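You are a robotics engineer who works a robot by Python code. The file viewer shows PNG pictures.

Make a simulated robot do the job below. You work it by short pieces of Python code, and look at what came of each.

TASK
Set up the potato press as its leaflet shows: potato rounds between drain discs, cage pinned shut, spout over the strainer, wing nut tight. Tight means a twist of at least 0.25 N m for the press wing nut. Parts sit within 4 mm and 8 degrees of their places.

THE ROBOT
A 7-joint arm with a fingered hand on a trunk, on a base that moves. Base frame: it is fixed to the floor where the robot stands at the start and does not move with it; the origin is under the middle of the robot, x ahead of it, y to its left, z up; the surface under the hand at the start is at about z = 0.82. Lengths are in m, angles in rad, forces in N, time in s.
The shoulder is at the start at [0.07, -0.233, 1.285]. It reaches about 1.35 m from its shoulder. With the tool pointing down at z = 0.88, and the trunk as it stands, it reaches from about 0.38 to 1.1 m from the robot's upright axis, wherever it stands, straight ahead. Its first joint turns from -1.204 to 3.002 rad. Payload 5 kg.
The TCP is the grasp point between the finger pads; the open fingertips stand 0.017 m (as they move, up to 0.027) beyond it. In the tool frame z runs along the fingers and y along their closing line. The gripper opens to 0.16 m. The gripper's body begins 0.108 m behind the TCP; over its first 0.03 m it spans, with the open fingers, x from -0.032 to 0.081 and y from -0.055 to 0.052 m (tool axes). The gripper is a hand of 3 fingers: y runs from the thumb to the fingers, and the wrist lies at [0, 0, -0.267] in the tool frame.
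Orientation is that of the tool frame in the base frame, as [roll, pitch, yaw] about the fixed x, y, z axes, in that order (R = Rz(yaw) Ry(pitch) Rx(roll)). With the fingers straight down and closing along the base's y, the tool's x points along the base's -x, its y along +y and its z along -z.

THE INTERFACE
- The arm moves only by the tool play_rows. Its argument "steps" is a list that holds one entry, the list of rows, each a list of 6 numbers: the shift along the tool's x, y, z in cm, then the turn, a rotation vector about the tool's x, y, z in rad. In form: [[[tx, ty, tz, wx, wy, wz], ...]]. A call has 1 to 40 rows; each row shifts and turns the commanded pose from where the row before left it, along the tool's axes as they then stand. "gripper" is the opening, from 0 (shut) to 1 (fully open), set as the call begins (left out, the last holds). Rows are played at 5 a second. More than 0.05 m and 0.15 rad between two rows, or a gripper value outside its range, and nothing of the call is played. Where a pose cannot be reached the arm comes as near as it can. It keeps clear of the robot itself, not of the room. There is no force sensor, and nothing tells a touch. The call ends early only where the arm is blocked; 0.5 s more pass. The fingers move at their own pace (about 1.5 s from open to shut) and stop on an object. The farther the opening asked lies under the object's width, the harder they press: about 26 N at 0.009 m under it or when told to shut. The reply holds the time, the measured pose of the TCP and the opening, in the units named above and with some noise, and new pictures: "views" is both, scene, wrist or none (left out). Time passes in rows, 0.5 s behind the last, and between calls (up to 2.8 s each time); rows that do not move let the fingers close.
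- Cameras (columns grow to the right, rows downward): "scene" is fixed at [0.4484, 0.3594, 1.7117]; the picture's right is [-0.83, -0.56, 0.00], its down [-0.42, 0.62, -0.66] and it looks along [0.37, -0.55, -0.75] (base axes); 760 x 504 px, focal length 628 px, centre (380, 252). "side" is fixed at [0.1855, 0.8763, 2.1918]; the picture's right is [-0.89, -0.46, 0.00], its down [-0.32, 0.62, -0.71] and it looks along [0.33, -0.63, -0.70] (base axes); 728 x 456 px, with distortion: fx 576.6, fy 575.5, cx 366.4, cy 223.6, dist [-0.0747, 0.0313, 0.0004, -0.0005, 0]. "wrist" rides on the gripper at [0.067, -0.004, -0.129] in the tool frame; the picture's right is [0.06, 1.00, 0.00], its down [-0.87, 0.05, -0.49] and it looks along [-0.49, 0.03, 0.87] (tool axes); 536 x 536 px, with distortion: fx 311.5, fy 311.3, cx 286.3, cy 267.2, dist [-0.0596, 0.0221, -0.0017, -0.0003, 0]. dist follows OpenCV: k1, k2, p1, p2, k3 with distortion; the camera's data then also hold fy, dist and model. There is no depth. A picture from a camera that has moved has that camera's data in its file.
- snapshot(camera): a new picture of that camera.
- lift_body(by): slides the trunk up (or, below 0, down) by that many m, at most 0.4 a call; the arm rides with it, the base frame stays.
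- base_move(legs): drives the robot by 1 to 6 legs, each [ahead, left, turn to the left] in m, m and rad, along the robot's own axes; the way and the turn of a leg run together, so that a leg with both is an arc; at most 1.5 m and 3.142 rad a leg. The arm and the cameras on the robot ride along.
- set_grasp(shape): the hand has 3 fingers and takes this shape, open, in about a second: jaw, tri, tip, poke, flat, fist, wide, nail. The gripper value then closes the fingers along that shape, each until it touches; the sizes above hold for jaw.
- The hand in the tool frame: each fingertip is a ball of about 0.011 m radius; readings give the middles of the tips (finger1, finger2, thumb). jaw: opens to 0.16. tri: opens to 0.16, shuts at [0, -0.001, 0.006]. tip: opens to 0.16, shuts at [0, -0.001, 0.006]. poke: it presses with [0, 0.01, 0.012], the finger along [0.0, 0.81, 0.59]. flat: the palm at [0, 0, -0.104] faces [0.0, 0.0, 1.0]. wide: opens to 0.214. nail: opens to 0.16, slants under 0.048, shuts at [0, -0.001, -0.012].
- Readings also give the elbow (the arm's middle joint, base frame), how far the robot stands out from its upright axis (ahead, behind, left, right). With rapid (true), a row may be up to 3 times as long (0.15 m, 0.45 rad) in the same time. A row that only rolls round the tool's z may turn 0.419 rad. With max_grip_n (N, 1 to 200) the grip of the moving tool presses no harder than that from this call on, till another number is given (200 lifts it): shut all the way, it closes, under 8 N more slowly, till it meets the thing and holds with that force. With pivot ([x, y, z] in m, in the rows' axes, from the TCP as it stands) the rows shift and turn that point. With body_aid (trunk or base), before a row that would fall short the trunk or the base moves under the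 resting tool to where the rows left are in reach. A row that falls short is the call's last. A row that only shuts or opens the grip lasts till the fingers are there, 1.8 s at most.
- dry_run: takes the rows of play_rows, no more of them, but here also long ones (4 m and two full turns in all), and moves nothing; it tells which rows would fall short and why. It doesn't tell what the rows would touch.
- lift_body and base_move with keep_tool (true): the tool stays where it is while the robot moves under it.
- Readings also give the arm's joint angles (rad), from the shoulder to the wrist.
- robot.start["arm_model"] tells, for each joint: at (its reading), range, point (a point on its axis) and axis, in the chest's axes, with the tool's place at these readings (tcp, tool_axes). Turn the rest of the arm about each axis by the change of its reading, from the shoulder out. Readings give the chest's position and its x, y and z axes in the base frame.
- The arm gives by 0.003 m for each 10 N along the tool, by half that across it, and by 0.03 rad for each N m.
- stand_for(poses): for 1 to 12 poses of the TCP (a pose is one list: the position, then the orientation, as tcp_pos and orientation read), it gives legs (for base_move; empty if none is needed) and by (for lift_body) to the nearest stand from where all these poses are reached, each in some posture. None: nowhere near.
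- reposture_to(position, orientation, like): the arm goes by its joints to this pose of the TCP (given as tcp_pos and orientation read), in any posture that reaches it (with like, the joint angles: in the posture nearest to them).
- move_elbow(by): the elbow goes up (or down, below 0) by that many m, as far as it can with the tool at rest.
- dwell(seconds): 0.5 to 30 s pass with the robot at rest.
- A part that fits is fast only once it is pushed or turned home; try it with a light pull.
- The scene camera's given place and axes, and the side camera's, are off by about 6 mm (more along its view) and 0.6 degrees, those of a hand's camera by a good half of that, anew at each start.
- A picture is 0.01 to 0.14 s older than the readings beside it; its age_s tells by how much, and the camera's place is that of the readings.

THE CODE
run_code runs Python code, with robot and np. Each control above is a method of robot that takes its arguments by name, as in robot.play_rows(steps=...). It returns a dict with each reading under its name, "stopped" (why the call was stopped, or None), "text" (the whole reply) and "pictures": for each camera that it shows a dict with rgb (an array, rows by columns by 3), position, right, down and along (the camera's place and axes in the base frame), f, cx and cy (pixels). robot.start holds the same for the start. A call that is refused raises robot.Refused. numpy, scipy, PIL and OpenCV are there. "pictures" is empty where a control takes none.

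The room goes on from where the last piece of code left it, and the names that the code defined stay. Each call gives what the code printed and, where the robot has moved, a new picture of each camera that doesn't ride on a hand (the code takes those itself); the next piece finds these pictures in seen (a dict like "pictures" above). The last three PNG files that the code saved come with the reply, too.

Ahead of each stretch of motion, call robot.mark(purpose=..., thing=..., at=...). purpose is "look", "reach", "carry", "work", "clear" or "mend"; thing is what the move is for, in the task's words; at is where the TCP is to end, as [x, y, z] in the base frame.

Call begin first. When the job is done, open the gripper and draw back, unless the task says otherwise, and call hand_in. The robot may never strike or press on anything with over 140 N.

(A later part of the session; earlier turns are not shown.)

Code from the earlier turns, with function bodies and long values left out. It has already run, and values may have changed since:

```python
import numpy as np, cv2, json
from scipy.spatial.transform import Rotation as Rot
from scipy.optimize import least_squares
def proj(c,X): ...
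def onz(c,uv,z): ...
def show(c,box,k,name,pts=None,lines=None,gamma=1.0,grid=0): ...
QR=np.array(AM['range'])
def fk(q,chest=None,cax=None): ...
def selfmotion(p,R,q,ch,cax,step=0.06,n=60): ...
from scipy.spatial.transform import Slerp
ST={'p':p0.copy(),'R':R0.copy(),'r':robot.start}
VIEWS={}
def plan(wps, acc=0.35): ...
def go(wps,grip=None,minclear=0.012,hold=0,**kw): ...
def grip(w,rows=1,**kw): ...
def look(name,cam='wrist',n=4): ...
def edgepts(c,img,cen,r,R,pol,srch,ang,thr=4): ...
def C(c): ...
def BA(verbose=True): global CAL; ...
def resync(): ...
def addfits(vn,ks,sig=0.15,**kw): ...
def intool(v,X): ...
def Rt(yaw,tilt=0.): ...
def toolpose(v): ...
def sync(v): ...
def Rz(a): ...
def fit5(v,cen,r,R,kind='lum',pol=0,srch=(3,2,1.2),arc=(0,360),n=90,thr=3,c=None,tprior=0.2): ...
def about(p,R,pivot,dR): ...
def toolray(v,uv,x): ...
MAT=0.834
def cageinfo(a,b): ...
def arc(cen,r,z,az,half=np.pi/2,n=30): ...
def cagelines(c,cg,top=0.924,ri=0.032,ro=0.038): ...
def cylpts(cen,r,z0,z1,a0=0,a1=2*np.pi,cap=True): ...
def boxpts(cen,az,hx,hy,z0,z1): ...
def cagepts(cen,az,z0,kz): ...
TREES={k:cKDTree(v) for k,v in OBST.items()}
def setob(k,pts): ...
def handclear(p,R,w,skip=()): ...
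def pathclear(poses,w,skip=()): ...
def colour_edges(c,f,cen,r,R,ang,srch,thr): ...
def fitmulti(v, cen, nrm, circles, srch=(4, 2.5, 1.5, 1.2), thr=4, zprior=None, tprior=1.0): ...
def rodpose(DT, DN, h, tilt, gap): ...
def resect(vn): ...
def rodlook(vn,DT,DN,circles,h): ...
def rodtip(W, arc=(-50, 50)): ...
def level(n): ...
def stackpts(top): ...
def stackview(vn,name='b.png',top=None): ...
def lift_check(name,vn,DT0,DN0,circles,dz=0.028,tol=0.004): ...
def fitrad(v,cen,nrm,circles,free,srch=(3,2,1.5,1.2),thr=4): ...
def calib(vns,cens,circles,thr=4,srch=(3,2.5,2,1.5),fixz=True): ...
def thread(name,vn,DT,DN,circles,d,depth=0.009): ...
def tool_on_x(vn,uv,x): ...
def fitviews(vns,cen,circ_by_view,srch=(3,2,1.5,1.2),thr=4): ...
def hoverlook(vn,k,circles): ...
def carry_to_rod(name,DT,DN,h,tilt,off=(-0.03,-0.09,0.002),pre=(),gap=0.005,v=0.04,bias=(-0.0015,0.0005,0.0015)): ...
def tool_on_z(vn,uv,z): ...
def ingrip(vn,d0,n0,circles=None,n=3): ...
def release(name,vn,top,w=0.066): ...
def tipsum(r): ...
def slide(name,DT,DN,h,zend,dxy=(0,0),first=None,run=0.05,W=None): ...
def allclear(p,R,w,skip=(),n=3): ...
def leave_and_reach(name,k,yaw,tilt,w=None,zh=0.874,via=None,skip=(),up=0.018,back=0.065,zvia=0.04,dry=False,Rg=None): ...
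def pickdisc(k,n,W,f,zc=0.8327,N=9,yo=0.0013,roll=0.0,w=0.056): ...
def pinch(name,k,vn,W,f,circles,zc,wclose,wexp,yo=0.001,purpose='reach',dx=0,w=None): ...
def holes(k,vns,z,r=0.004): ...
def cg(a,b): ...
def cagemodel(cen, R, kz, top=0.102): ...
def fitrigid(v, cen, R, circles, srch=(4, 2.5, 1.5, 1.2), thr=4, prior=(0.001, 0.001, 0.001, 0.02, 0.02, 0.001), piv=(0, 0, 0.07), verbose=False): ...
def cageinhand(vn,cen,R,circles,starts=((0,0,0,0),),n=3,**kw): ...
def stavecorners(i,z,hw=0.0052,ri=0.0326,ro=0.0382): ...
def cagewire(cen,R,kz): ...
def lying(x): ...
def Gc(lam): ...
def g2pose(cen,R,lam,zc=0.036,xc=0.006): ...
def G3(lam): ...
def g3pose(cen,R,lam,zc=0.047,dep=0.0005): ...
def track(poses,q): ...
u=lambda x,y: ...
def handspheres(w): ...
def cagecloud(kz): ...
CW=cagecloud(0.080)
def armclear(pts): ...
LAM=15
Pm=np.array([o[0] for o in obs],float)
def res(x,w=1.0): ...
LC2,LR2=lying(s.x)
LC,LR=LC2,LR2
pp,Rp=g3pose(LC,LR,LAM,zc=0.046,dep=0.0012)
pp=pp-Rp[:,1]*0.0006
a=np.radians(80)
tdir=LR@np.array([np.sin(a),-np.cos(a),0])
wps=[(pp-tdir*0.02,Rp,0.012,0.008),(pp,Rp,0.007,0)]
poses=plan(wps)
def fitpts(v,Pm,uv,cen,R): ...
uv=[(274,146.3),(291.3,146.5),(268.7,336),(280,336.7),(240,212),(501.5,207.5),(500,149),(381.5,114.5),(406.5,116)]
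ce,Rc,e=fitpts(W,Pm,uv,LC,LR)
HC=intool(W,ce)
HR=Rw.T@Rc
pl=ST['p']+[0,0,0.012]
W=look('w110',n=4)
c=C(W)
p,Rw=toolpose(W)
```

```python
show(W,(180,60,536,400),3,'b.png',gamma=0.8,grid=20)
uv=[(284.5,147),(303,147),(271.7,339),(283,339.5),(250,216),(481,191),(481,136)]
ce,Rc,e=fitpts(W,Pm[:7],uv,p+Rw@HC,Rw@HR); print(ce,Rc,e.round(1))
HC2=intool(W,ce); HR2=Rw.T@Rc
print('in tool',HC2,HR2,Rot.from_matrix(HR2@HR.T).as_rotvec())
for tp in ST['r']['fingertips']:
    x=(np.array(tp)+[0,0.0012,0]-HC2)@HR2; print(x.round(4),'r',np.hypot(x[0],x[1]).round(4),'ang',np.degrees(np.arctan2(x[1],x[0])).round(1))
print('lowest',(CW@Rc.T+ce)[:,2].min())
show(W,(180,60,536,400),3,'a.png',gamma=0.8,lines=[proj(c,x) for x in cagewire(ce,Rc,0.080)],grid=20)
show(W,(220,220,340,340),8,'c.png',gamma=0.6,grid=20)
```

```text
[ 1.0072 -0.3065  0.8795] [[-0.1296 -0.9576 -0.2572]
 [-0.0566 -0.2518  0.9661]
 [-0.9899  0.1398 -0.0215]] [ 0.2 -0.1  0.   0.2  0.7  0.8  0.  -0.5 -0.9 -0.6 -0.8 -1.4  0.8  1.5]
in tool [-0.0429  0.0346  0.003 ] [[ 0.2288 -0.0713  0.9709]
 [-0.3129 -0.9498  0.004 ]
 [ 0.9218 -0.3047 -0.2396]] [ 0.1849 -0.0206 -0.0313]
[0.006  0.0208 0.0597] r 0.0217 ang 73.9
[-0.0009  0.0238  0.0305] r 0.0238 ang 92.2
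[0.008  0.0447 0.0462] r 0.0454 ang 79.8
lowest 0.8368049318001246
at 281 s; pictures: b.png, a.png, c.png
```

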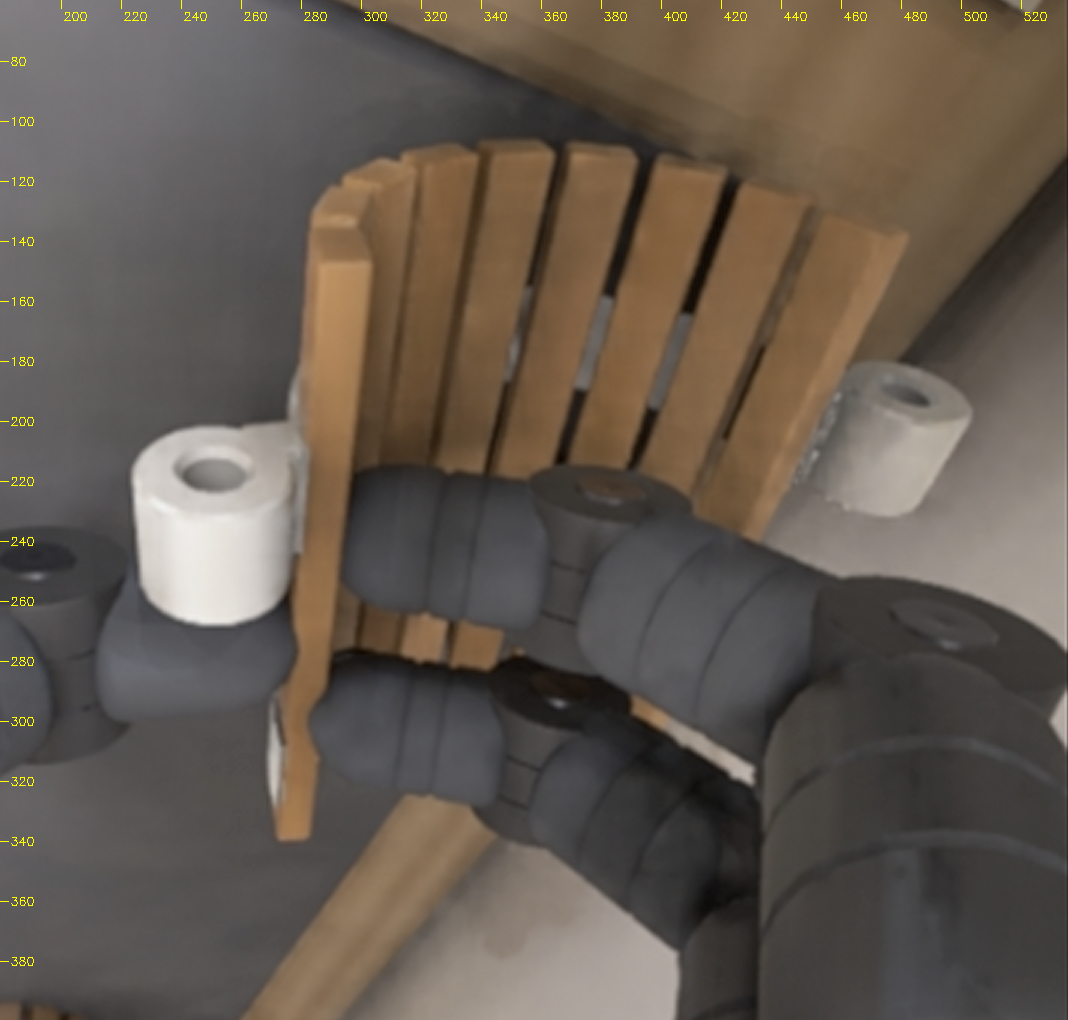

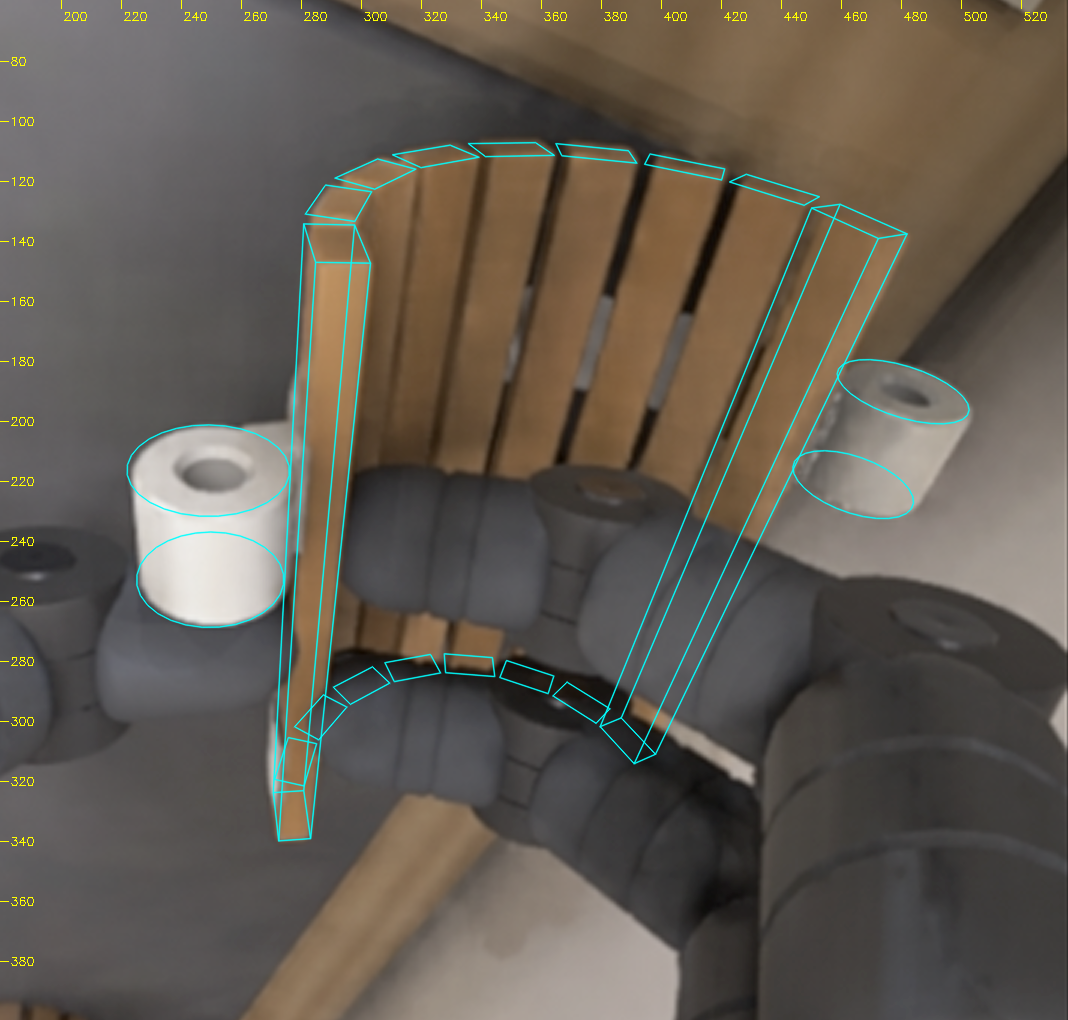

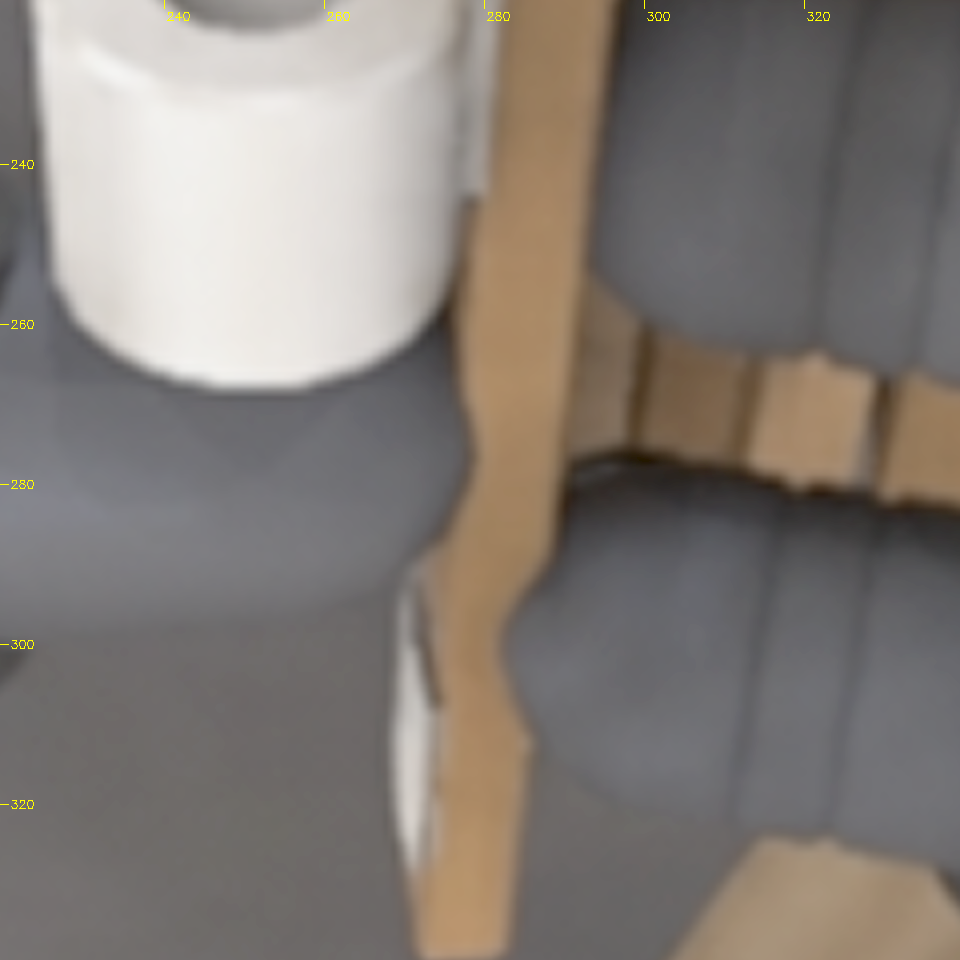

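```python
HC,HR=HC2,HR2
def standpose(xy,az,z=MAT):
    R=Rz(az)@HR.T; return np.r_[xy,z]-R@HC,R
q0=np.array(ST['r']['joint angles']); ch=np.array(ST['r']['chest position']); cax=np.array(ST['r']['chest axes'])
setob('wcage',None)
def cageclear(p,R):
    X=CW[::3]@(R@HR).T+p+R@HC
    return min([(round(float(T.query(X)[0].min()*1000),1),k) for k,T in TREES.items()]),round((X[:,2].min()-MAT)*1000,1)
def showpath(poses,w=0.004,held=True,step=2):
    tr=track(poses,np.array(ST['r']['joint angles']))
    for i,((p,R),(q,e,sc,pts)) in enumerate(zip(poses,tr)):
        if i%step==0 or i==len(poses)-1:
            H=handspheres(w); low=((H[:,:3]@R.T+p)[:,2]-H[:,3]).min()-MAT
            print(i,p.round(3),q.round(2),round(e,4),'elb',pts[3].round(2),'arm',round(armclear(pts),3),'sh',round(sc,2),allclear(p,R,w,n=1),round(low*1000),cageclear(p,R) if held else '')
for az in (2.35,2.5):
    pe,Re=standpose((0.715,-0.262),az); print(az,pe,Re[:,2],Re[:,1])
    Rm=Slerp([0,1],Rot.from_matrix([ST['R'],Re]))
    wps=[(ST['p']+[-0.015,-0.005,0.045],Rm(0.05).as_matrix(),0.015,0.03),(np.array([0.83,-0.27,0.935]),Rm(0.5).as_matrix(),0.03,0.05),(pe+[0,0,0.03],Re,0.03,0.015),(pe+[0,0,0.012],Re,0.01,0)]
    showpath(plan(wps))
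```

```text
2.35 [ 0.6806 -0.2709  0.8762] [-0.431   0.8699 -0.2396] [0.8956 0.4448 0.004 ]
0 [ 0.963 -0.276  0.874] [ 2.3   0.05 -2.11  1.52 -1.2   0.46  2.38] 0.0 elb [ 0.54 -0.46  1.31] arm 0.177 sh 0.1 [(32.1, 'leaflet')] 37 ((30.7, 'wall'), np.float64(12.1))
2 [ 0.951 -0.279  0.901] [ 2.33  0.08 -2.09  1.52 -1.2   0.52  2.35] 0.0 elb [ 0.52 -0.48  1.32] arm 0.177 sh 0.09 [(48.9, 'block')] 65 ((42.8, 'wall'), np.float64(37.4))
4 [ 0.93  -0.278  0.914] [ 2.32  0.16 -2.05  1.53 -1.19  0.61  2.32] 0.0 elb [ 0.51 -0.51  1.31] arm 0.177 sh 0.09 [(55.4, 'block')] 78 ((48.2, 'leaflet'), np.float64(44.2))
6 [ 0.897 -0.275  0.921] [ 2.29  0.26 -1.99  1.57 -1.15  0.73  2.31] 0.0 elb [ 0.5  -0.57  1.3 ] arm 0.172 sh 0.1 [(62.0, 'block')] 86 ((31.0, 'leaflet'), np.float64(44.2))
8 [ 0.864 -0.273  0.927] [ 2.24  0.36 -1.93  1.6  -1.12  0.84  2.31] 0.0 elb [ 0.48 -0.62  1.27] arm 0.163 sh 0.12 [(66.2, 'block')] 90 ((30.6, 'block'), np.float64(45.3))
10 [ 0.83  -0.271  0.93 ] [ 2.17  0.45 -1.86  1.64 -1.07  0.95  2.32] 0.0 elb [ 0.47 -0.67  1.23] arm 0.15 sh 0.14 [(65.7, 'block')] 89 ((38.4, 'block'), np.float64(44.6))
12 [ 0.793 -0.27   0.928] [ 2.08  0.55 -1.78  1.69 -1.01  1.04  2.36] 0.0 elb [ 0.46 -0.72  1.18] arm 0.131 sh 0.18 [(66.4, 'block')] 83 ((51.8, 'block'), np.float64(41.0))
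14 [ 0.756 -0.27   0.921] [ 1.95  0.64 -1.69  1.75 -0.92  1.11  2.42] 0.0 elb [ 0.44 -0.76  1.12] arm 0.105 sh 0.22 [(68.6, 'block')] 72 ((64.6, 'block'), np.float64(35.3))
16 [ 0.719 -0.271  0.914] [ 1.8   0.72 -1.59  1.81 -0.82  1.18  2.51] 0.0 elb [ 0.43 -0.79  1.05] arm 0.075 sh 0.28 [(67.1, 'block')] 61 ((94.2, 'block'), np.float64(31.6))
18 [ 0.689 -0.271  0.907] [ 1.65  0.78 -1.48  1.87 -0.72  1.23  2.59] 0.0 elb [ 0.41 -0.81  0.98] arm 0.03 sh 0.34 [(67.3, 'pin2')] 51 ((124.1, 'block'), np.float64(29.8))
20 [ 0.681 -0.271  0.894] [ 1.6   0.79 -1.47  1.88 -0.69  1.23  2.59] 0.0 elb [ 0.4  -0.82  0.96] arm 0.015 sh 0.36 [(51.0, 'pin2')] 37 ((132.1, 'block'), np.float64(18.1))
21 [ 0.681 -0.271  0.888] [ 1.6   0.79 -1.48  1.88 -0.69  1.23  2.58] 0.0 elb [ 0.4  -0.82  0.96] arm 0.014 sh 0.37 [(47.0, 'pin2')] 31 ((131.5, 'block'), np.float64(12.0))
2.5 [ 0.6823 -0.2759  0.8762] [-0.5562  0.7958 -0.2396] [0.8191 0.5737 0.004 ]
0 [ 0.963 -0.276  0.873] [ 2.3   0.05 -2.11  1.52 -1.2   0.46  2.38] 0.0 elb [ 0.54 -0.46  1.31] arm 0.177 sh 0.1 [(31.7, 'leaflet')] 37 ((30.6, 'wall'), np.float64(11.6))
2 [ 0.951 -0.279  0.9  ] [ 2.33  0.08 -2.09  1.52 -1.21  0.52  2.34] 0.0 elb [ 0.53 -0.47  1.32] arm 0.177 sh 0.09 [(48.5, 'block')] 64 ((41.8, 'wall'), np.float64(36.4))
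4 [ 0.932 -0.278  0.913] [ 2.32  0.14 -2.06  1.52 -1.19  0.61  2.3 ] 0.0 elb [ 0.51 -0.51  1.32] arm 0.177 sh 0.09 [(55.2, 'block')] 78 ((49.5, 'leaflet'), np.float64(43.7))
6 [ 0.901 -0.276  0.92 ] [ 2.3   0.23 -2.01  1.54 -1.17  0.74  2.26] 0.0 elb [ 0.5  -0.55  1.3 ] arm 0.174 sh 0.09 [(61.5, 'block')] 86 ((31.1, 'leaflet'), np.float64(43.5))
8 [ 0.87  -0.273  0.927] [ 2.26  0.31 -1.97  1.56 -1.15  0.87  2.23] 0.0 elb [ 0.49 -0.6   1.28] arm 0.168 sh 0.11 [(66.6, 'block')] 90 ((31.0, 'block'), np.float64(44.3))
10 [ 0.838 -0.272  0.93 ] [ 2.21  0.38 -1.92  1.58 -1.12  0.99  2.21] 0.0 elb [ 0.49 -0.64  1.25] arm 0.159 sh 0.13 [(65.6, 'block')] 89 ((35.0, 'block'), np.float64(43.8))
12 [ 0.804 -0.271  0.929] [ 2.14  0.46 -1.87  1.62 -1.08  1.1   2.21] 0.0 elb [ 0.48 -0.68  1.21] arm 0.145 sh 0.16 [(67.1, 'block')] 85 ((49.7, 'block'), np.float64(41.2))
14 [ 0.769 -0.272  0.923] [ 2.04  0.54 -1.8   1.66 -1.04  1.2   2.23] 0.0 elb [ 0.47 -0.72  1.17] arm 0.121 sh 0.2 [(68.0, 'block')] 75 ((61.9, 'block'), np.float64(36.1))
16 [ 0.735 -0.274  0.916] [ 1.93  0.61 -1.72  1.71 -0.98  1.28  2.27] 0.0 elb [ 0.46 -0.75  1.11] arm 0.081 sh 0.25 [(66.6, 'block')] 65 ((86.3, 'block'), np.float64(32.1))
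18 [ 0.701 -0.275  0.91 ] [ 1.78  0.68 -1.61  1.76 -0.91  1.35  2.32] 0.0 elb [ 0.45 -0.78  1.04] arm 0.051 sh 0.31 [(60.1, 'rcage')] 55 ((118.6, 'block'), np.float64(30.2))
20 [ 0.684 -0.276  0.903] [ 1.69  0.7  -1.55  1.79 -0.88  1.39  2.36] 0.0 elb [ 0.44 -0.79  1.  ] arm 0.041 sh 0.34 [(49.4, 'rcage')] 46 ((136.2, 'block'), np.float64(27.0))
22 [ 0.682 -0.276  0.888] [ 1.68  0.7  -1.57  1.79 -0.87  1.37  2.34] 0.0 elb [ 0.44 -0.79  1.  ] arm 0.036 sh 0.35 [(46.8, 'rcage')] 31 ((137.9, 'block'), np.float64(12.0))
at 281 s; pictures: none, as the robot has not moved
```

```python
print(QR.T)
p0,R0=ST['p'].copy(),ST['R'].copy()
for xy in [(0.715,-0.262),(0.74,-0.25),(0.76,-0.25),(0.78,-0.25),(0.74,-0.30)]:
  for az in (2.35,2.5,2.6,2.7):
    pe,Re=standpose(xy,az)
    Rm=Slerp([0,1],Rot.from_matrix([R0,Re]))
    poses=[(p0+(pe-p0)*t+[0,0,0.05*np.sin(np.pi*t)],Rm(t).as_matrix()) for t in np.linspace(0.05,1,20)]
    q,e,sc,pts=track(poses,q0)[-1]
    ss=selfmotion(pe,Re,q,ch,cax); ez=[fk(x,ch,cax)[2][3][2] for x in ss] or [0]
    print(xy,az,q.round(2),round(e,4),'elb',pts[3].round(2),'arm',round(armclear(pts),3),'ez',round(min(ez),2),round(max(ez),2),allclear(pe,Re,0.004,n=2),allclear(pe-Re[:,2]*0.04,Re,0.03,n=1))
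```

```text
[[-1.1519 -0.4014 -2.5656  0.0349 -1.4661 -2.0071 -3.002 ]
 [ 2.9671  2.5656  2.5656  2.5133  1.4661  2.0071  3.002 ]]
(0.715, -0.262) 2.35 [ 1.61  0.79 -1.51  1.88 -0.67  1.23  2.57] 0.0 elb [ 0.4  -0.82  0.96] arm 0.015 ez 0.8 1.09 [(39.6, 'pin2'), (45.4, 'holder')] [(20.9, 'pin2')]
(0.715, -0.262) 2.5 [ 1.69  0.7  -1.6   1.79 -0.85  1.37  2.33] 0.0 elb [ 0.44 -0.79  1.  ] arm 0.028 ez 0.9 1.1 [(40.0, 'pin2'), (44.8, 'nut')] [(24.6, 'pin2')]
(0.715, -0.262) 2.6 [ 1.78  0.63 -1.73  1.73 -0.97  1.48  2.11] 0.0 elb [ 0.47 -0.76  1.04] arm 0.017 ez 0.98 1.1 [(22.8, 'rcage'), (39.8, 'block')] [(5.7, 'rcage')]
(0.715, -0.262) 2.7 [ 1.92  0.51 -1.94  1.67 -1.05  1.61  1.85] 0.0 elb [ 0.5  -0.71  1.11] arm -0.002 ez 1.1 1.14 [(5.8, 'rcage'), (31.8, 'block')] [(-18.3, 'rcage')]
(0.74, -0.25) 2.35 [ 1.6   0.74 -1.5   1.83 -0.7   1.23  2.55] 0.0 elb [ 0.43 -0.8   0.96] arm 0.006 ez 0.81 1.09 [(39.5, 'pin2'), (41.9, 'block')] [(21.0, 'pin2')]
(0.74, -0.25) 2.5 [ 1.69  0.65 -1.6   1.73 -0.88  1.38  2.3 ] 0.0 elb [ 0.47 -0.77  1.  ] arm 0.014 ez 0.91 1.09 [(19.8, 'rcage'), (28.9, 'block')] [(7.1, 'rcage')]
(0.74, -0.25) 2.6 [ 1.79  0.57 -1.74  1.67 -0.99  1.49  2.08] 0.0 elb [ 0.5  -0.74  1.05] arm -0.007 ez 1.01 1.09 [(0.9, 'rcage'), (22.3, 'block')] [(-18.0, 'rcage')]
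(0.74, -0.25) 2.7 [ 1.93  0.46 -1.97  1.61 -1.05  1.65  1.82] 0.0 elb [ 0.52 -0.69  1.12] arm -0.019 ez 1.09 1.23 [(-8.5, 'rcage'), (17.9, 'block')] [(-26.1, 'rcage')]
(0.76, -0.25) 2.35 [ 1.61  0.71 -1.51  1.78 -0.73  1.24  2.52] 0.0 elb [ 0.44 -0.79  0.96] arm 0.008 ez 0.82 1.08 [(25.3, 'block'), (35.3, 'rcage')] [(14.0, 'block')]
(0.76, -0.25) 2.5 [ 1.7   0.62 -1.63  1.68 -0.91  1.4   2.25] 0.0 elb [ 0.48 -0.76  1.01] arm -0.006 ez 0.94 1.08 [(0.2, 'rcage'), (17.8, 'block')] [(-7.8, 'rcage')]
(0.76, -0.25) 2.6 [ 1.82  0.53 -1.79  1.61 -1.02  1.53  2.02] 0.0 elb [ 0.51 -0.72  1.06] arm -0.026 ez 1.04 1.08 [(-16.9, 'rcage'), (15.1, 'block')] [(-28.7, 'rcage')]
(0.76, -0.25) 2.7 [ 1.97  0.4  -2.05  1.55 -1.04  1.7   1.77] 0.0 elb [ 0.54 -0.67  1.13] arm -0.028 ez 1.08 1.23 [(-18.5, 'rcage'), (13.3, 'nut')] [(-24.2, 'rcage')]
(0.78, -0.25) 2.35 [ 1.62  0.68 -1.52  1.72 -0.77  1.26  2.48] 0.0 elb [ 0.46 -0.78  0.97] arm 0.01 ez 0.84 1.07 [(12.4, 'block'), (15.6, 'rcage')] [(9.5, 'block')]
(0.78, -0.25) 2.5 [ 1.72  0.58 -1.66  1.62 -0.94  1.43  2.2 ] 0.0 elb [ 0.5  -0.74  1.02] arm -0.025 ez 0.97 1.08 [(-18.9, 'rcage'), (10.3, 'block')] [(-22.2, 'rcage')]
(0.78, -0.25) 2.6 [ 1.85  0.48 -1.85  1.55 -1.04  1.57  1.96] 0.0 elb [ 0.52 -0.7   1.08] arm -0.042 ez 1.07 1.09 [(-30.2, 'rcage'), (8.7, 'nut')] [(-31.0, 'rcage')]
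(0.78, -0.25) 2.7 [ 1.99  0.35 -2.12  1.49 -1.02  1.76  1.73] 0.0 elb [ 0.55 -0.64  1.15] arm -0.029 ez 1.07 1.22 [(-18.7, 'rcage'), (10.7, 'block')] [(-18.5, 'rcage')]
(0.74, -0.3) 2.35 [ 1.65  0.79 -1.57  1.79 -0.77  1.31  2.45] 0.0 elb [ 0.41 -0.81  0.98] arm -0.001 ez 0.86 1.09 [(8.9, 'pin2'), (24.6, 'holder')] [(12.8, 'pin2')]
(0.74, -0.3) 2.5 [ 1.78  0.68 -1.73  1.69 -0.95  1.47  2.15] 0.0 elb [ 0.45 -0.78  1.03] arm 0.004 ez 0.98 1.09 [(13.8, 'pin2'), (28.1, 'holder')] [(16.9, 'rcage')]
(0.74, -0.3) 2.6 [ 1.91  0.57 -1.94  1.63 -1.04  1.61  1.89] 0.0 elb [ 0.48 -0.74  1.1 ] arm -0.007 ez 1.09 1.12 [(7.4, 'rcage'), (25.1, 'nut')] [(-0.7, 'rcage')]
(0.74, -0.3) 2.7 [ 2.07  0.41 -2.23  1.59 -1.01  1.77  1.67] 0.0 elb [ 0.51 -0.67  1.18] arm -0.028 ez 1.09 1.25 [(-17.2, 'rcage'), (15.3, 'nut')] [(-13.2, 'rcage')]
at 281 s; pictures: none, as the robot has not moved
```

```python
for xy in [(0.70,-0.25),(0.705,-0.245),(0.70,-0.26)]:
  for az in (2.45,2.5,2.55):
    pe,Re=standpose(xy,az)
    Rm=Slerp([0,1],Rot.from_matrix([R0,Re]))
    poses=[(p0+(pe-p0)*t+[0,0,0.05*np.sin(np.pi*t)],Rm(t).as_matrix()) for t in np.linspace(0.05,1,20)]
    q,e,sc,pts=track(poses,q0)[-1]
    ss=selfmotion(pe,Re,q,ch,cax); ez=[fk(x,ch,cax)[2][3][2] for x in ss] or [0]
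    print(xy,az,q.round(2),round(e,4),'elb',pts[3].round(2),'arm',round(armclear(pts),3),'ez',round(min(ez),2),round(max(ez),2),allclear(pe,Re,0.004,n=1),allclear(pe-Re[:,2]*0.04,Re,0.03,n=1))
    pg=np.r_[xy,0.9125]; Rg=Rt(az-np.pi); Rm=Slerp([0,1],Rot.from_matrix([Re,Rg]))
    q,e,sc,pts=track([(pe+(pg-pe)*t+[0,0,0.05*np.sin(np.pi*t)],Rm(t).as_matrix()) for t in np.linspace(0.05,1,20)],q)[-1]
    print('     G7',q.round(2),round(e,4),pts[3].round(2))
show(seen['scene'],(380,200,600,380),4,'a.png',lines=[proj(C(seen['scene']),x) for x in cagewire(np.array([0.70,-0.25,MAT]),Rz(2.5),0.080)])
```

```text
(0.7, -0.25) 2.45 [ 1.63  0.75 -1.54  1.87 -0.75  1.29  2.48] 0.0 elb [ 0.42 -0.8   0.97] arm 0.019 ez 0.84 1.11 [(51.6, 'pin2')] [(28.5, 'pin2')]
     G7 [ 2.46  0.34 -1.93  2.02 -1.14  0.72  2.05] 0.0 [ 0.41 -0.58  1.36]
(0.7, -0.25) 2.5 [ 1.66  0.72 -1.57  1.84 -0.81  1.34  2.4 ] 0.0 elb [ 0.44 -0.79  0.99] arm 0.029 ez 0.86 1.11 [(47.7, 'nut')] [(31.1, 'pin2')]
     G7 [ 2.47  0.33 -1.95  2.02 -1.12  0.73  2.  ] 0.0 [ 0.41 -0.58  1.36]
(0.7, -0.25) 2.55 [ 1.7   0.69 -1.61  1.81 -0.87  1.39  2.31] 0.0 elb [ 0.45 -0.78  1.  ] arm 0.041 ez 0.9 1.11 [(43.8, 'nut')] [(29.0, 'rcage')]
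     G7 [ 2.48  0.33 -1.97  2.03 -1.1   0.73  1.96] 0.0 [ 0.41 -0.58  1.37]
(0.705, -0.245) 2.45 [ 1.63  0.74 -1.53  1.86 -0.75  1.29  2.48] 0.0 elb [ 0.43 -0.8   0.97] arm 0.017 ez 0.84 1.1 [(50.2, 'nut')] [(30.8, 'pin2')]
     G7 [ 2.46  0.32 -1.94  2.01 -1.14  0.73  2.05] 0.0 [ 0.42 -0.58  1.36]
(0.705, -0.245) 2.5 [ 1.66  0.71 -1.56  1.83 -0.81  1.33  2.4 ] 0.0 elb [ 0.44 -0.79  0.99] arm 0.028 ez 0.87 1.1 [(45.5, 'nut')] [(34.4, 'pin2')]
     G7 [ 2.47  0.32 -1.95  2.01 -1.12  0.73  2.  ] 0.0 [ 0.42 -0.57  1.36]
(0.705, -0.245) 2.55 [ 1.69  0.67 -1.6   1.8  -0.87  1.38  2.31] 0.0 elb [ 0.46 -0.78  1.  ] arm 0.038 ez 0.9 1.1 [(42.5, 'nut')] [(23.2, 'rcage')]
     G7 [ 2.48  0.31 -1.97  2.01 -1.1   0.74  1.96] 0.0 [ 0.41 -0.57  1.37]
(0.7, -0.26) 2.45 [ 1.64  0.76 -1.55  1.86 -0.76  1.31  2.46] 0.0 elb [ 0.42 -0.81  0.98] arm 0.024 ez 0.84 1.11 [(43.8, 'pin2')] [(23.1, 'pin2')]
     G7 [ 2.46  0.35 -1.95  2.03 -1.14  0.72  2.03] 0.0 [ 0.41 -0.59  1.36]
(0.7, -0.26) 2.5 [ 1.67  0.73 -1.59  1.84 -0.82  1.35  2.37] 0.0 elb [ 0.43 -0.8   0.99] arm 0.03 ez 0.88 1.11 [(44.4, 'pin2')] [(25.0, 'pin2')]
     G7 [ 2.48  0.34 -1.97  2.03 -1.12  0.73  1.99] 0.0 [ 0.41 -0.58  1.36]
(0.7, -0.26) 2.55 [ 1.71  0.69 -1.63  1.81 -0.88  1.4   2.28] 0.0 elb [ 0.45 -0.78  1.01] arm 0.035 ez 0.92 1.11 [(45.1, 'nut')] [(29.7, 'pin2')]
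     G7 [ 2.49  0.34 -1.99  2.03 -1.1   0.74  1.94] 0.0 [ 0.4  -0.58  1.37]
Traceback (most recent call last):
  File "code153", line 12, in <module>
    show(seen['scene'],(380,200,600,380),4,'a.png',lines=[proj(C(seen['scene']),x) for x in cagewire(np.array([0.70,-0.25,MAT]),Rz(2.5),0.080)])
                                                               ~^^^^^^^^^^^^^^^
  File "code25", line 10, in C
    q=adj(c,CAL[c['name']]); d=VD.get(id(c))
                ~^^^^^^^^
KeyError: 'name'
at 281 s; pictures: none, as the robot has not moved
```

```python
SXY,SAZ=(0.70,-0.252),2.55
pe,Re=standpose(SXY,SAZ); Rm=Slerp([0,1],Rot.from_matrix([ST['R'],Re]))
wps=[(ST['p']+[-0.015,-0.005,0.04],Rm(0.05).as_matrix(),0.012,0.03),(np.array([0.84,-0.265,0.922]),Rm(0.45).as_matrix(),0.022,0.05),(np.array([0.755,-0.265,0.912]),Rm(0.72).as_matrix(),0.022,0)]
showpath(plan(wps))
robot.mark(purpose='mend',thing='white-knuckle cage half',at=[float(v) for v in pe])
go(wps)
W=look('w111',n=3); c=C(W); p,Rw=toolpose(W)
show(W,(180,60,536,400),3,'a.png',gamma=0.8,lines=[proj(c,x) for x in cagewire(p+Rw@HC,Rw@HR,0.080)],grid=20)
```

```text
0 [ 0.963 -0.276  0.873] [ 2.3   0.05 -2.11  1.52 -1.2   0.46  2.38] 0.0 elb [ 0.54 -0.46  1.31] arm 0.177 sh 0.1 [(31.7, 'leaflet')] 36 ((30.8, 'wall'), np.float64(11.1))
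2 [ 0.953 -0.278  0.894] [ 2.32  0.08 -2.09  1.52 -1.2   0.51  2.35] 0.0 elb [ 0.53 -0.47  1.31] arm 0.177 sh 0.09 [(44.8, 'block')] 58 ((40.1, 'wall'), np.float64(30.6))
4 [ 0.938 -0.278  0.905] [ 2.32  0.12 -2.07  1.53 -1.2   0.58  2.32] 0.0 elb [ 0.52 -0.49  1.32] arm 0.177 sh 0.09 [(49.2, 'block')] 70 ((53.0, 'leaflet'), np.float64(37.6))
6 [ 0.916 -0.275  0.91 ] [ 2.31  0.18 -2.04  1.54 -1.18  0.68  2.28] 0.0 elb [ 0.51 -0.53  1.31] arm 0.176 sh 0.09 [(52.3, 'block')] 75 ((39.4, 'leaflet'), np.float64(36.9))
8 [ 0.892 -0.272  0.914] [ 2.28  0.24 -2.    1.55 -1.16  0.77  2.25] 0.0 elb [ 0.5  -0.56  1.29] arm 0.173 sh 0.1 [(57.1, 'block')] 80 ((25.8, 'leaflet'), np.float64(35.6))
10 [ 0.869 -0.269  0.917] [ 2.25  0.3  -1.97  1.56 -1.15  0.86  2.22] 0.0 elb [ 0.5  -0.59  1.28] arm 0.168 sh 0.11 [(59.5, 'block')] 80 ((26.0, 'block'), np.float64(34.7))
12 [ 0.846 -0.267  0.919] [ 2.22  0.35 -1.94  1.58 -1.13  0.96  2.2 ] 0.0 elb [ 0.49 -0.62  1.26] arm 0.162 sh 0.13 [(57.9, 'block')] 79 ((28.2, 'block'), np.float64(33.3))
14 [ 0.819 -0.265  0.919] [ 2.17  0.41 -1.9   1.61 -1.1   1.04  2.2 ] 0.0 elb [ 0.49 -0.65  1.24] arm 0.154 sh 0.15 [(59.4, 'block')] 77 ((38.6, 'block'), np.float64(31.3))
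16 [ 0.791 -0.265  0.916] [ 2.12  0.46 -1.87  1.64 -1.08  1.12  2.2 ] 0.0 elb [ 0.48 -0.68  1.21] arm 0.143 sh 0.17 [(62.2, 'block')] 71 ((49.4, 'block'), np.float64(28.2))
18 [ 0.765 -0.265  0.913] [ 2.06  0.52 -1.82  1.67 -1.04  1.18  2.21] 0.0 elb [ 0.48 -0.71  1.17] arm 0.12 sh 0.2 [(66.7, 'block')] 66 ((67.8, 'block'), np.float64(25.6))
20 [ 0.755 -0.265  0.912] [ 2.03  0.54 -1.8   1.68 -1.03  1.21  2.21] 0.0 elb [ 0.47 -0.72  1.16] arm 0.109 sh 0.22 [(67.9, 'block')] 63 ((75.2, 'block'), np.float64(24.8))
21 rows; clear (np.float64(0.091), np.float64(0.091), array([ 2.02,  0.54, -1.79,  1.69, -1.03,  1.21,  2.23]), np.float64(0.0))
t 285.2 tcp [ 0.7552 -0.2616  0.9107] err mm [ 0.2  3.4 -1.3] rot [ 1. -2. -3.] w 0.0026 stop None
   q [2.016, 0.529, -1.778, 1.689, -1.033, 1.194, 2.236] elb [0.4756, -0.7164, 1.154] chest z 0.9437 shelf 0.217 tips [[0.0149, 0.0105, -0.0123], [-0.0152, 0.0112, -0.0124], [0.0, -0.013, -0.0139]]
at 285 s; pictures: scene, side, a.png
```

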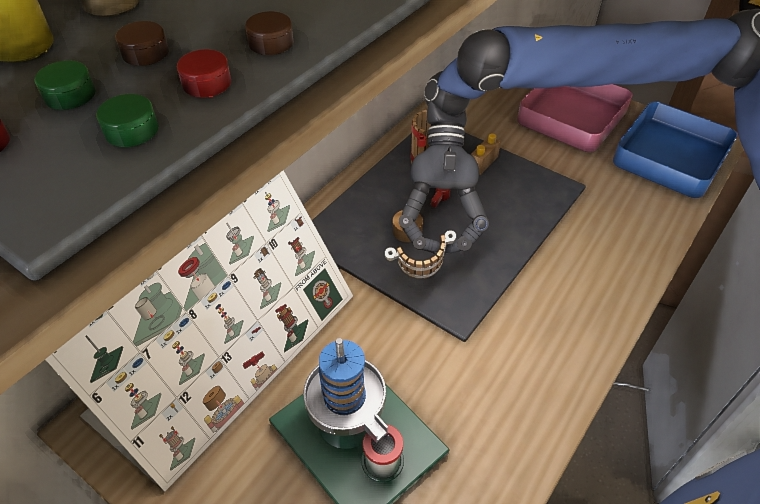

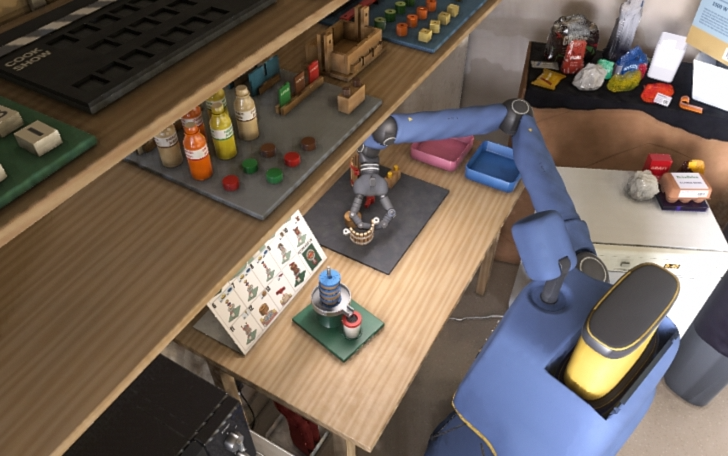

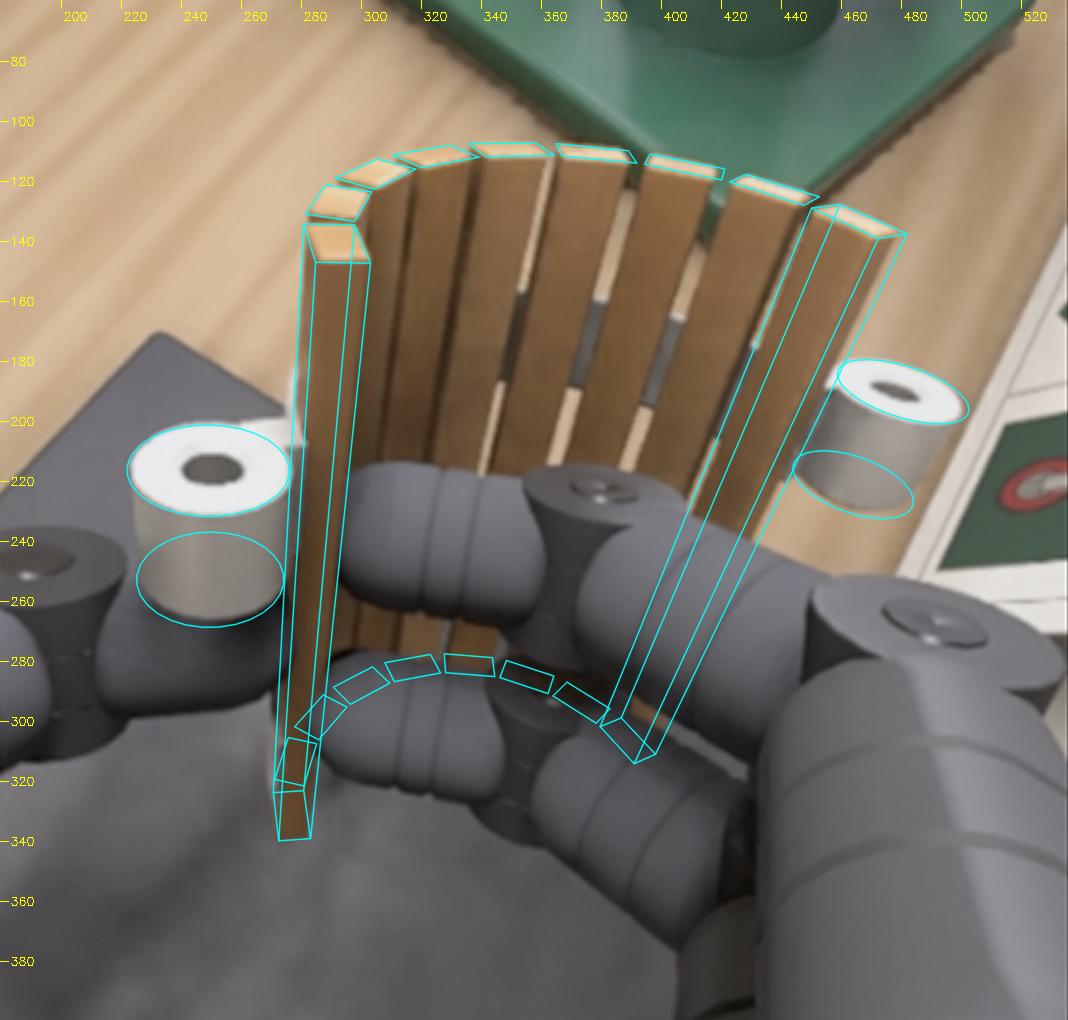

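```python
wps=[(pe+[0.004,0,0.02],Rm(0.96).as_matrix(),0.02,0.015),(pe+[0,0,0.008],Re,0.01,0)]
showpath(plan(wps))
go(wps)
W=look('w112',n=4); c=C(W); p,Rw=toolpose(W)
show(W,(180,60,536,400),3,'a.png',gamma=0.8,lines=[proj(c,x) for x in cagewire(p+Rw@HC,Rw@HR,0.080)],grid=20)
show(W,(180,60,536,400),3,'b.png',gamma=0.8,grid=20)
print(p+Rw@HC,Rw@HR)
```

```text
0 [ 0.749 -0.265  0.911] [ 2.01  0.55 -1.79  1.69 -1.03  1.22  2.21] 0.0 elb [ 0.47 -0.72  1.15] arm 0.104 sh 0.22 [(68.0, 'block')] 62 ((79.0, 'block'), np.float64(24.1))
2 [ 0.725 -0.266  0.906] [ 1.94  0.6  -1.74  1.73 -1.    1.27  2.23] 0.0 elb [ 0.47 -0.74  1.11] arm 0.08 sh 0.25 [(67.5, 'block')] 55 ((99.1, 'block'), np.float64(21.2))
4 [ 0.699 -0.267  0.901] [ 1.85  0.64 -1.68  1.77 -0.96  1.32  2.27] 0.0 elb [ 0.46 -0.76  1.07] arm 0.061 sh 0.29 [(69.6, 'block')] 48 ((123.2, 'block'), np.float64(19.1))
6 [ 0.677 -0.267  0.896] [ 1.76  0.68 -1.62  1.8  -0.91  1.36  2.3 ] 0.0 elb [ 0.45 -0.78  1.03] arm 0.051 sh 0.32 [(59.3, 'rcage')] 41 ((144.1, 'leaflet'), np.float64(17.3))
8 [ 0.669 -0.268  0.887] [ 1.71  0.69 -1.6   1.81 -0.89  1.38  2.3 ] 0.0 elb [ 0.45 -0.78  1.01] arm 0.046 sh 0.35 [(52.0, 'rcage')] 31 ((150.7, 'leaflet'), np.float64(10.5))
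9 [ 0.668 -0.268  0.884] [ 1.7   0.69 -1.59  1.81 -0.89  1.39  2.3 ] 0.0 elb [ 0.45 -0.78  1.  ] arm 0.042 sh 0.36 [(49.8, 'rcage')] 27 ((151.5, 'leaflet'), np.float64(8.0))
10 rows; clear (np.float64(0.223), np.float64(0.223), array([ 1.68,  0.68, -1.57,  1.82, -0.88,  1.38,  2.33]), np.float64(0.0))
t 287.8 tcp [ 0.6677 -0.2659  0.8836] err mm [-0.3  1.6 -0.6] rot [ 1.  2. -3.] w 0.0026 stop None
   q [1.681, 0.679, -1.567, 1.815, -0.88, 1.372, 2.334] elb [0.4538, -0.7845, 0.9974] chest z 0.9436 shelf 0.357 tips [[0.0149, 0.0105, -0.0123], [-0.0148, 0.0112, -0.0123], [0.0, -0.013, -0.0139]]
[ 0.6998 -0.2497  0.8393] [[-0.8282 -0.5605  0.003 ]
 [ 0.5605 -0.8282 -0.0021]
 [ 0.0037 -0.0001  1.    ]]
at 288 s; pictures: scene, side, a.png, b.png
```

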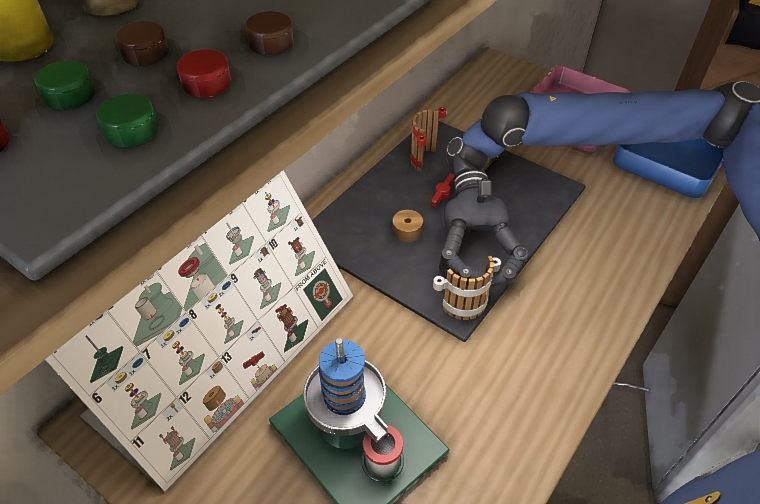

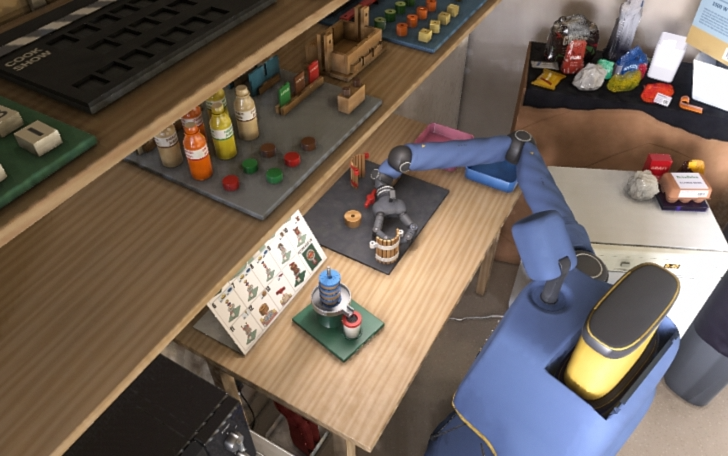

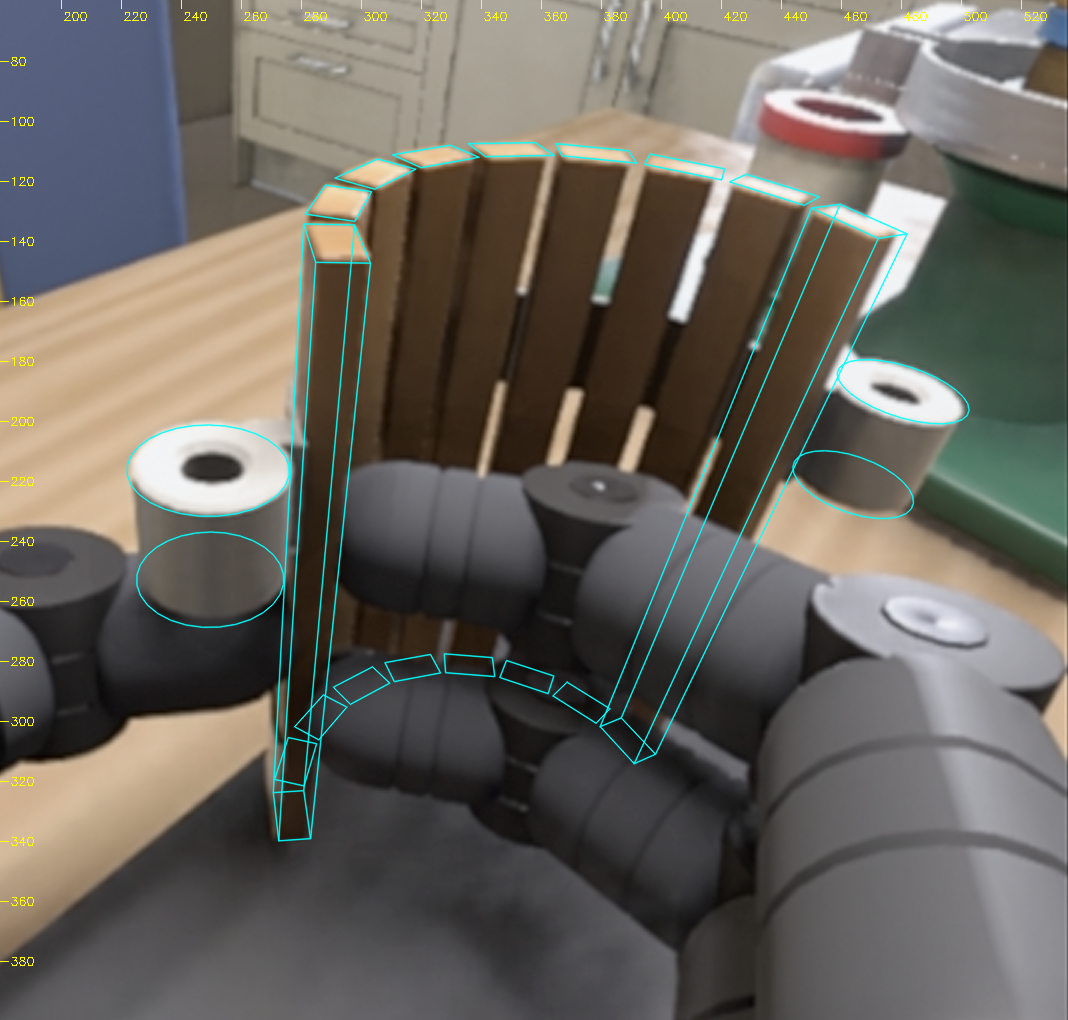

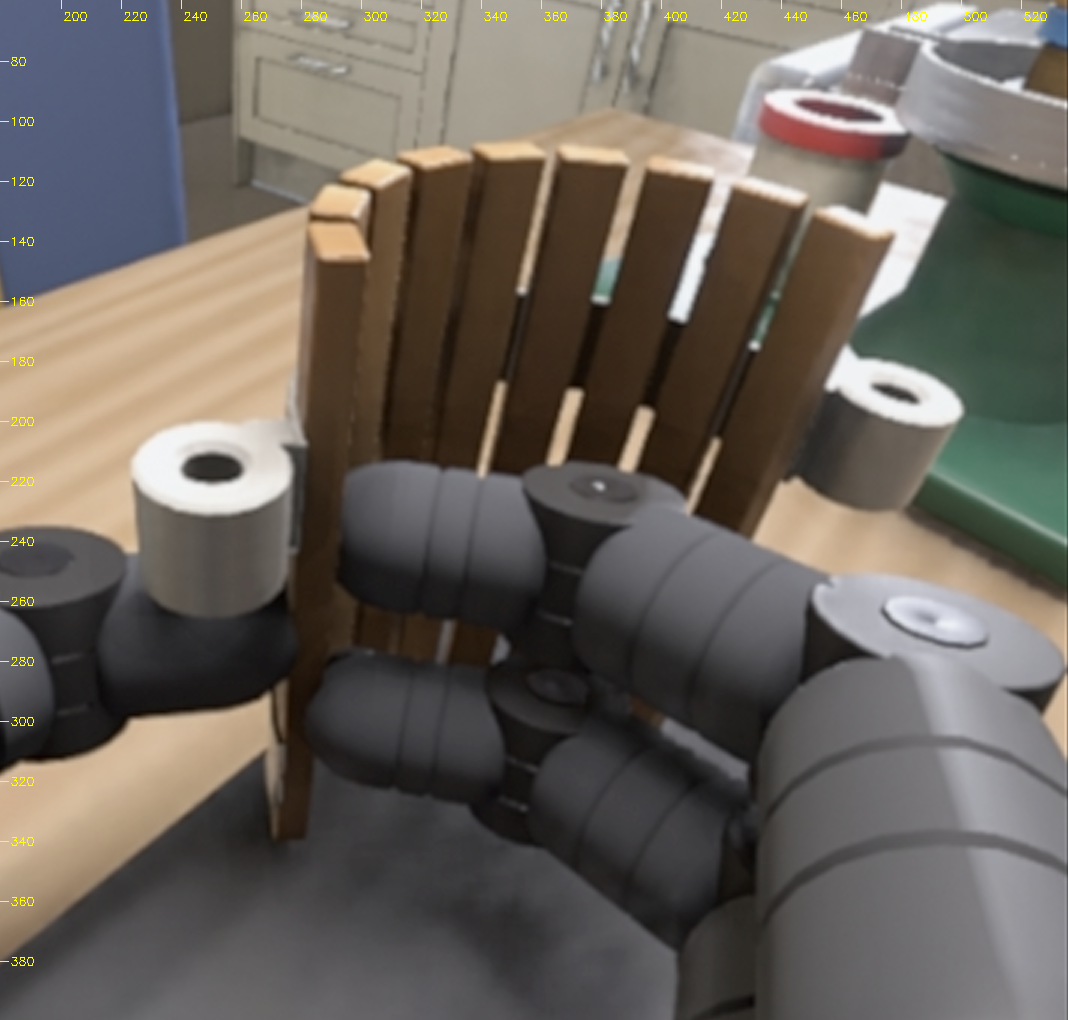

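```python
print([onz(c,u,MAT).round(4) for u in [(181,376),(225,343),(266,312)]])
c1=C(VIEWS['w111']); print([onz(c1,u,MAT).round(4) for u in [(233,171),(181,222),(275,196)]])
F=(CW[CW[:,2]<0.001])@(Rw@HR).T+p+Rw@HC; print(F.min(0),F.max(0))
S=look('s113','scene',3); cs=C(S)
show(S,(410,230,530,350),8,'a.png',lines=[proj(cs,x) for x in cagewire(p+Rw@HC,Rw@HR,0.080)],gamma=0.8)
```

```text
[array([ 0.6548, -0.3234,  0.834 ]), array([ 0.657 , -0.2962,  0.834 ]), array([ 0.6595, -0.2657,  0.834 ])]
[array([ 0.6629, -0.1935,  0.834 ]), array([ 0.6583, -0.254 ,  0.834 ]), array([ 0.705 , -0.1945,  0.834 ])]
[ 0.6593 -0.2825  0.8393] [ 0.7225 -0.2092  0.8395]
at 288 s; pictures: a.png
```

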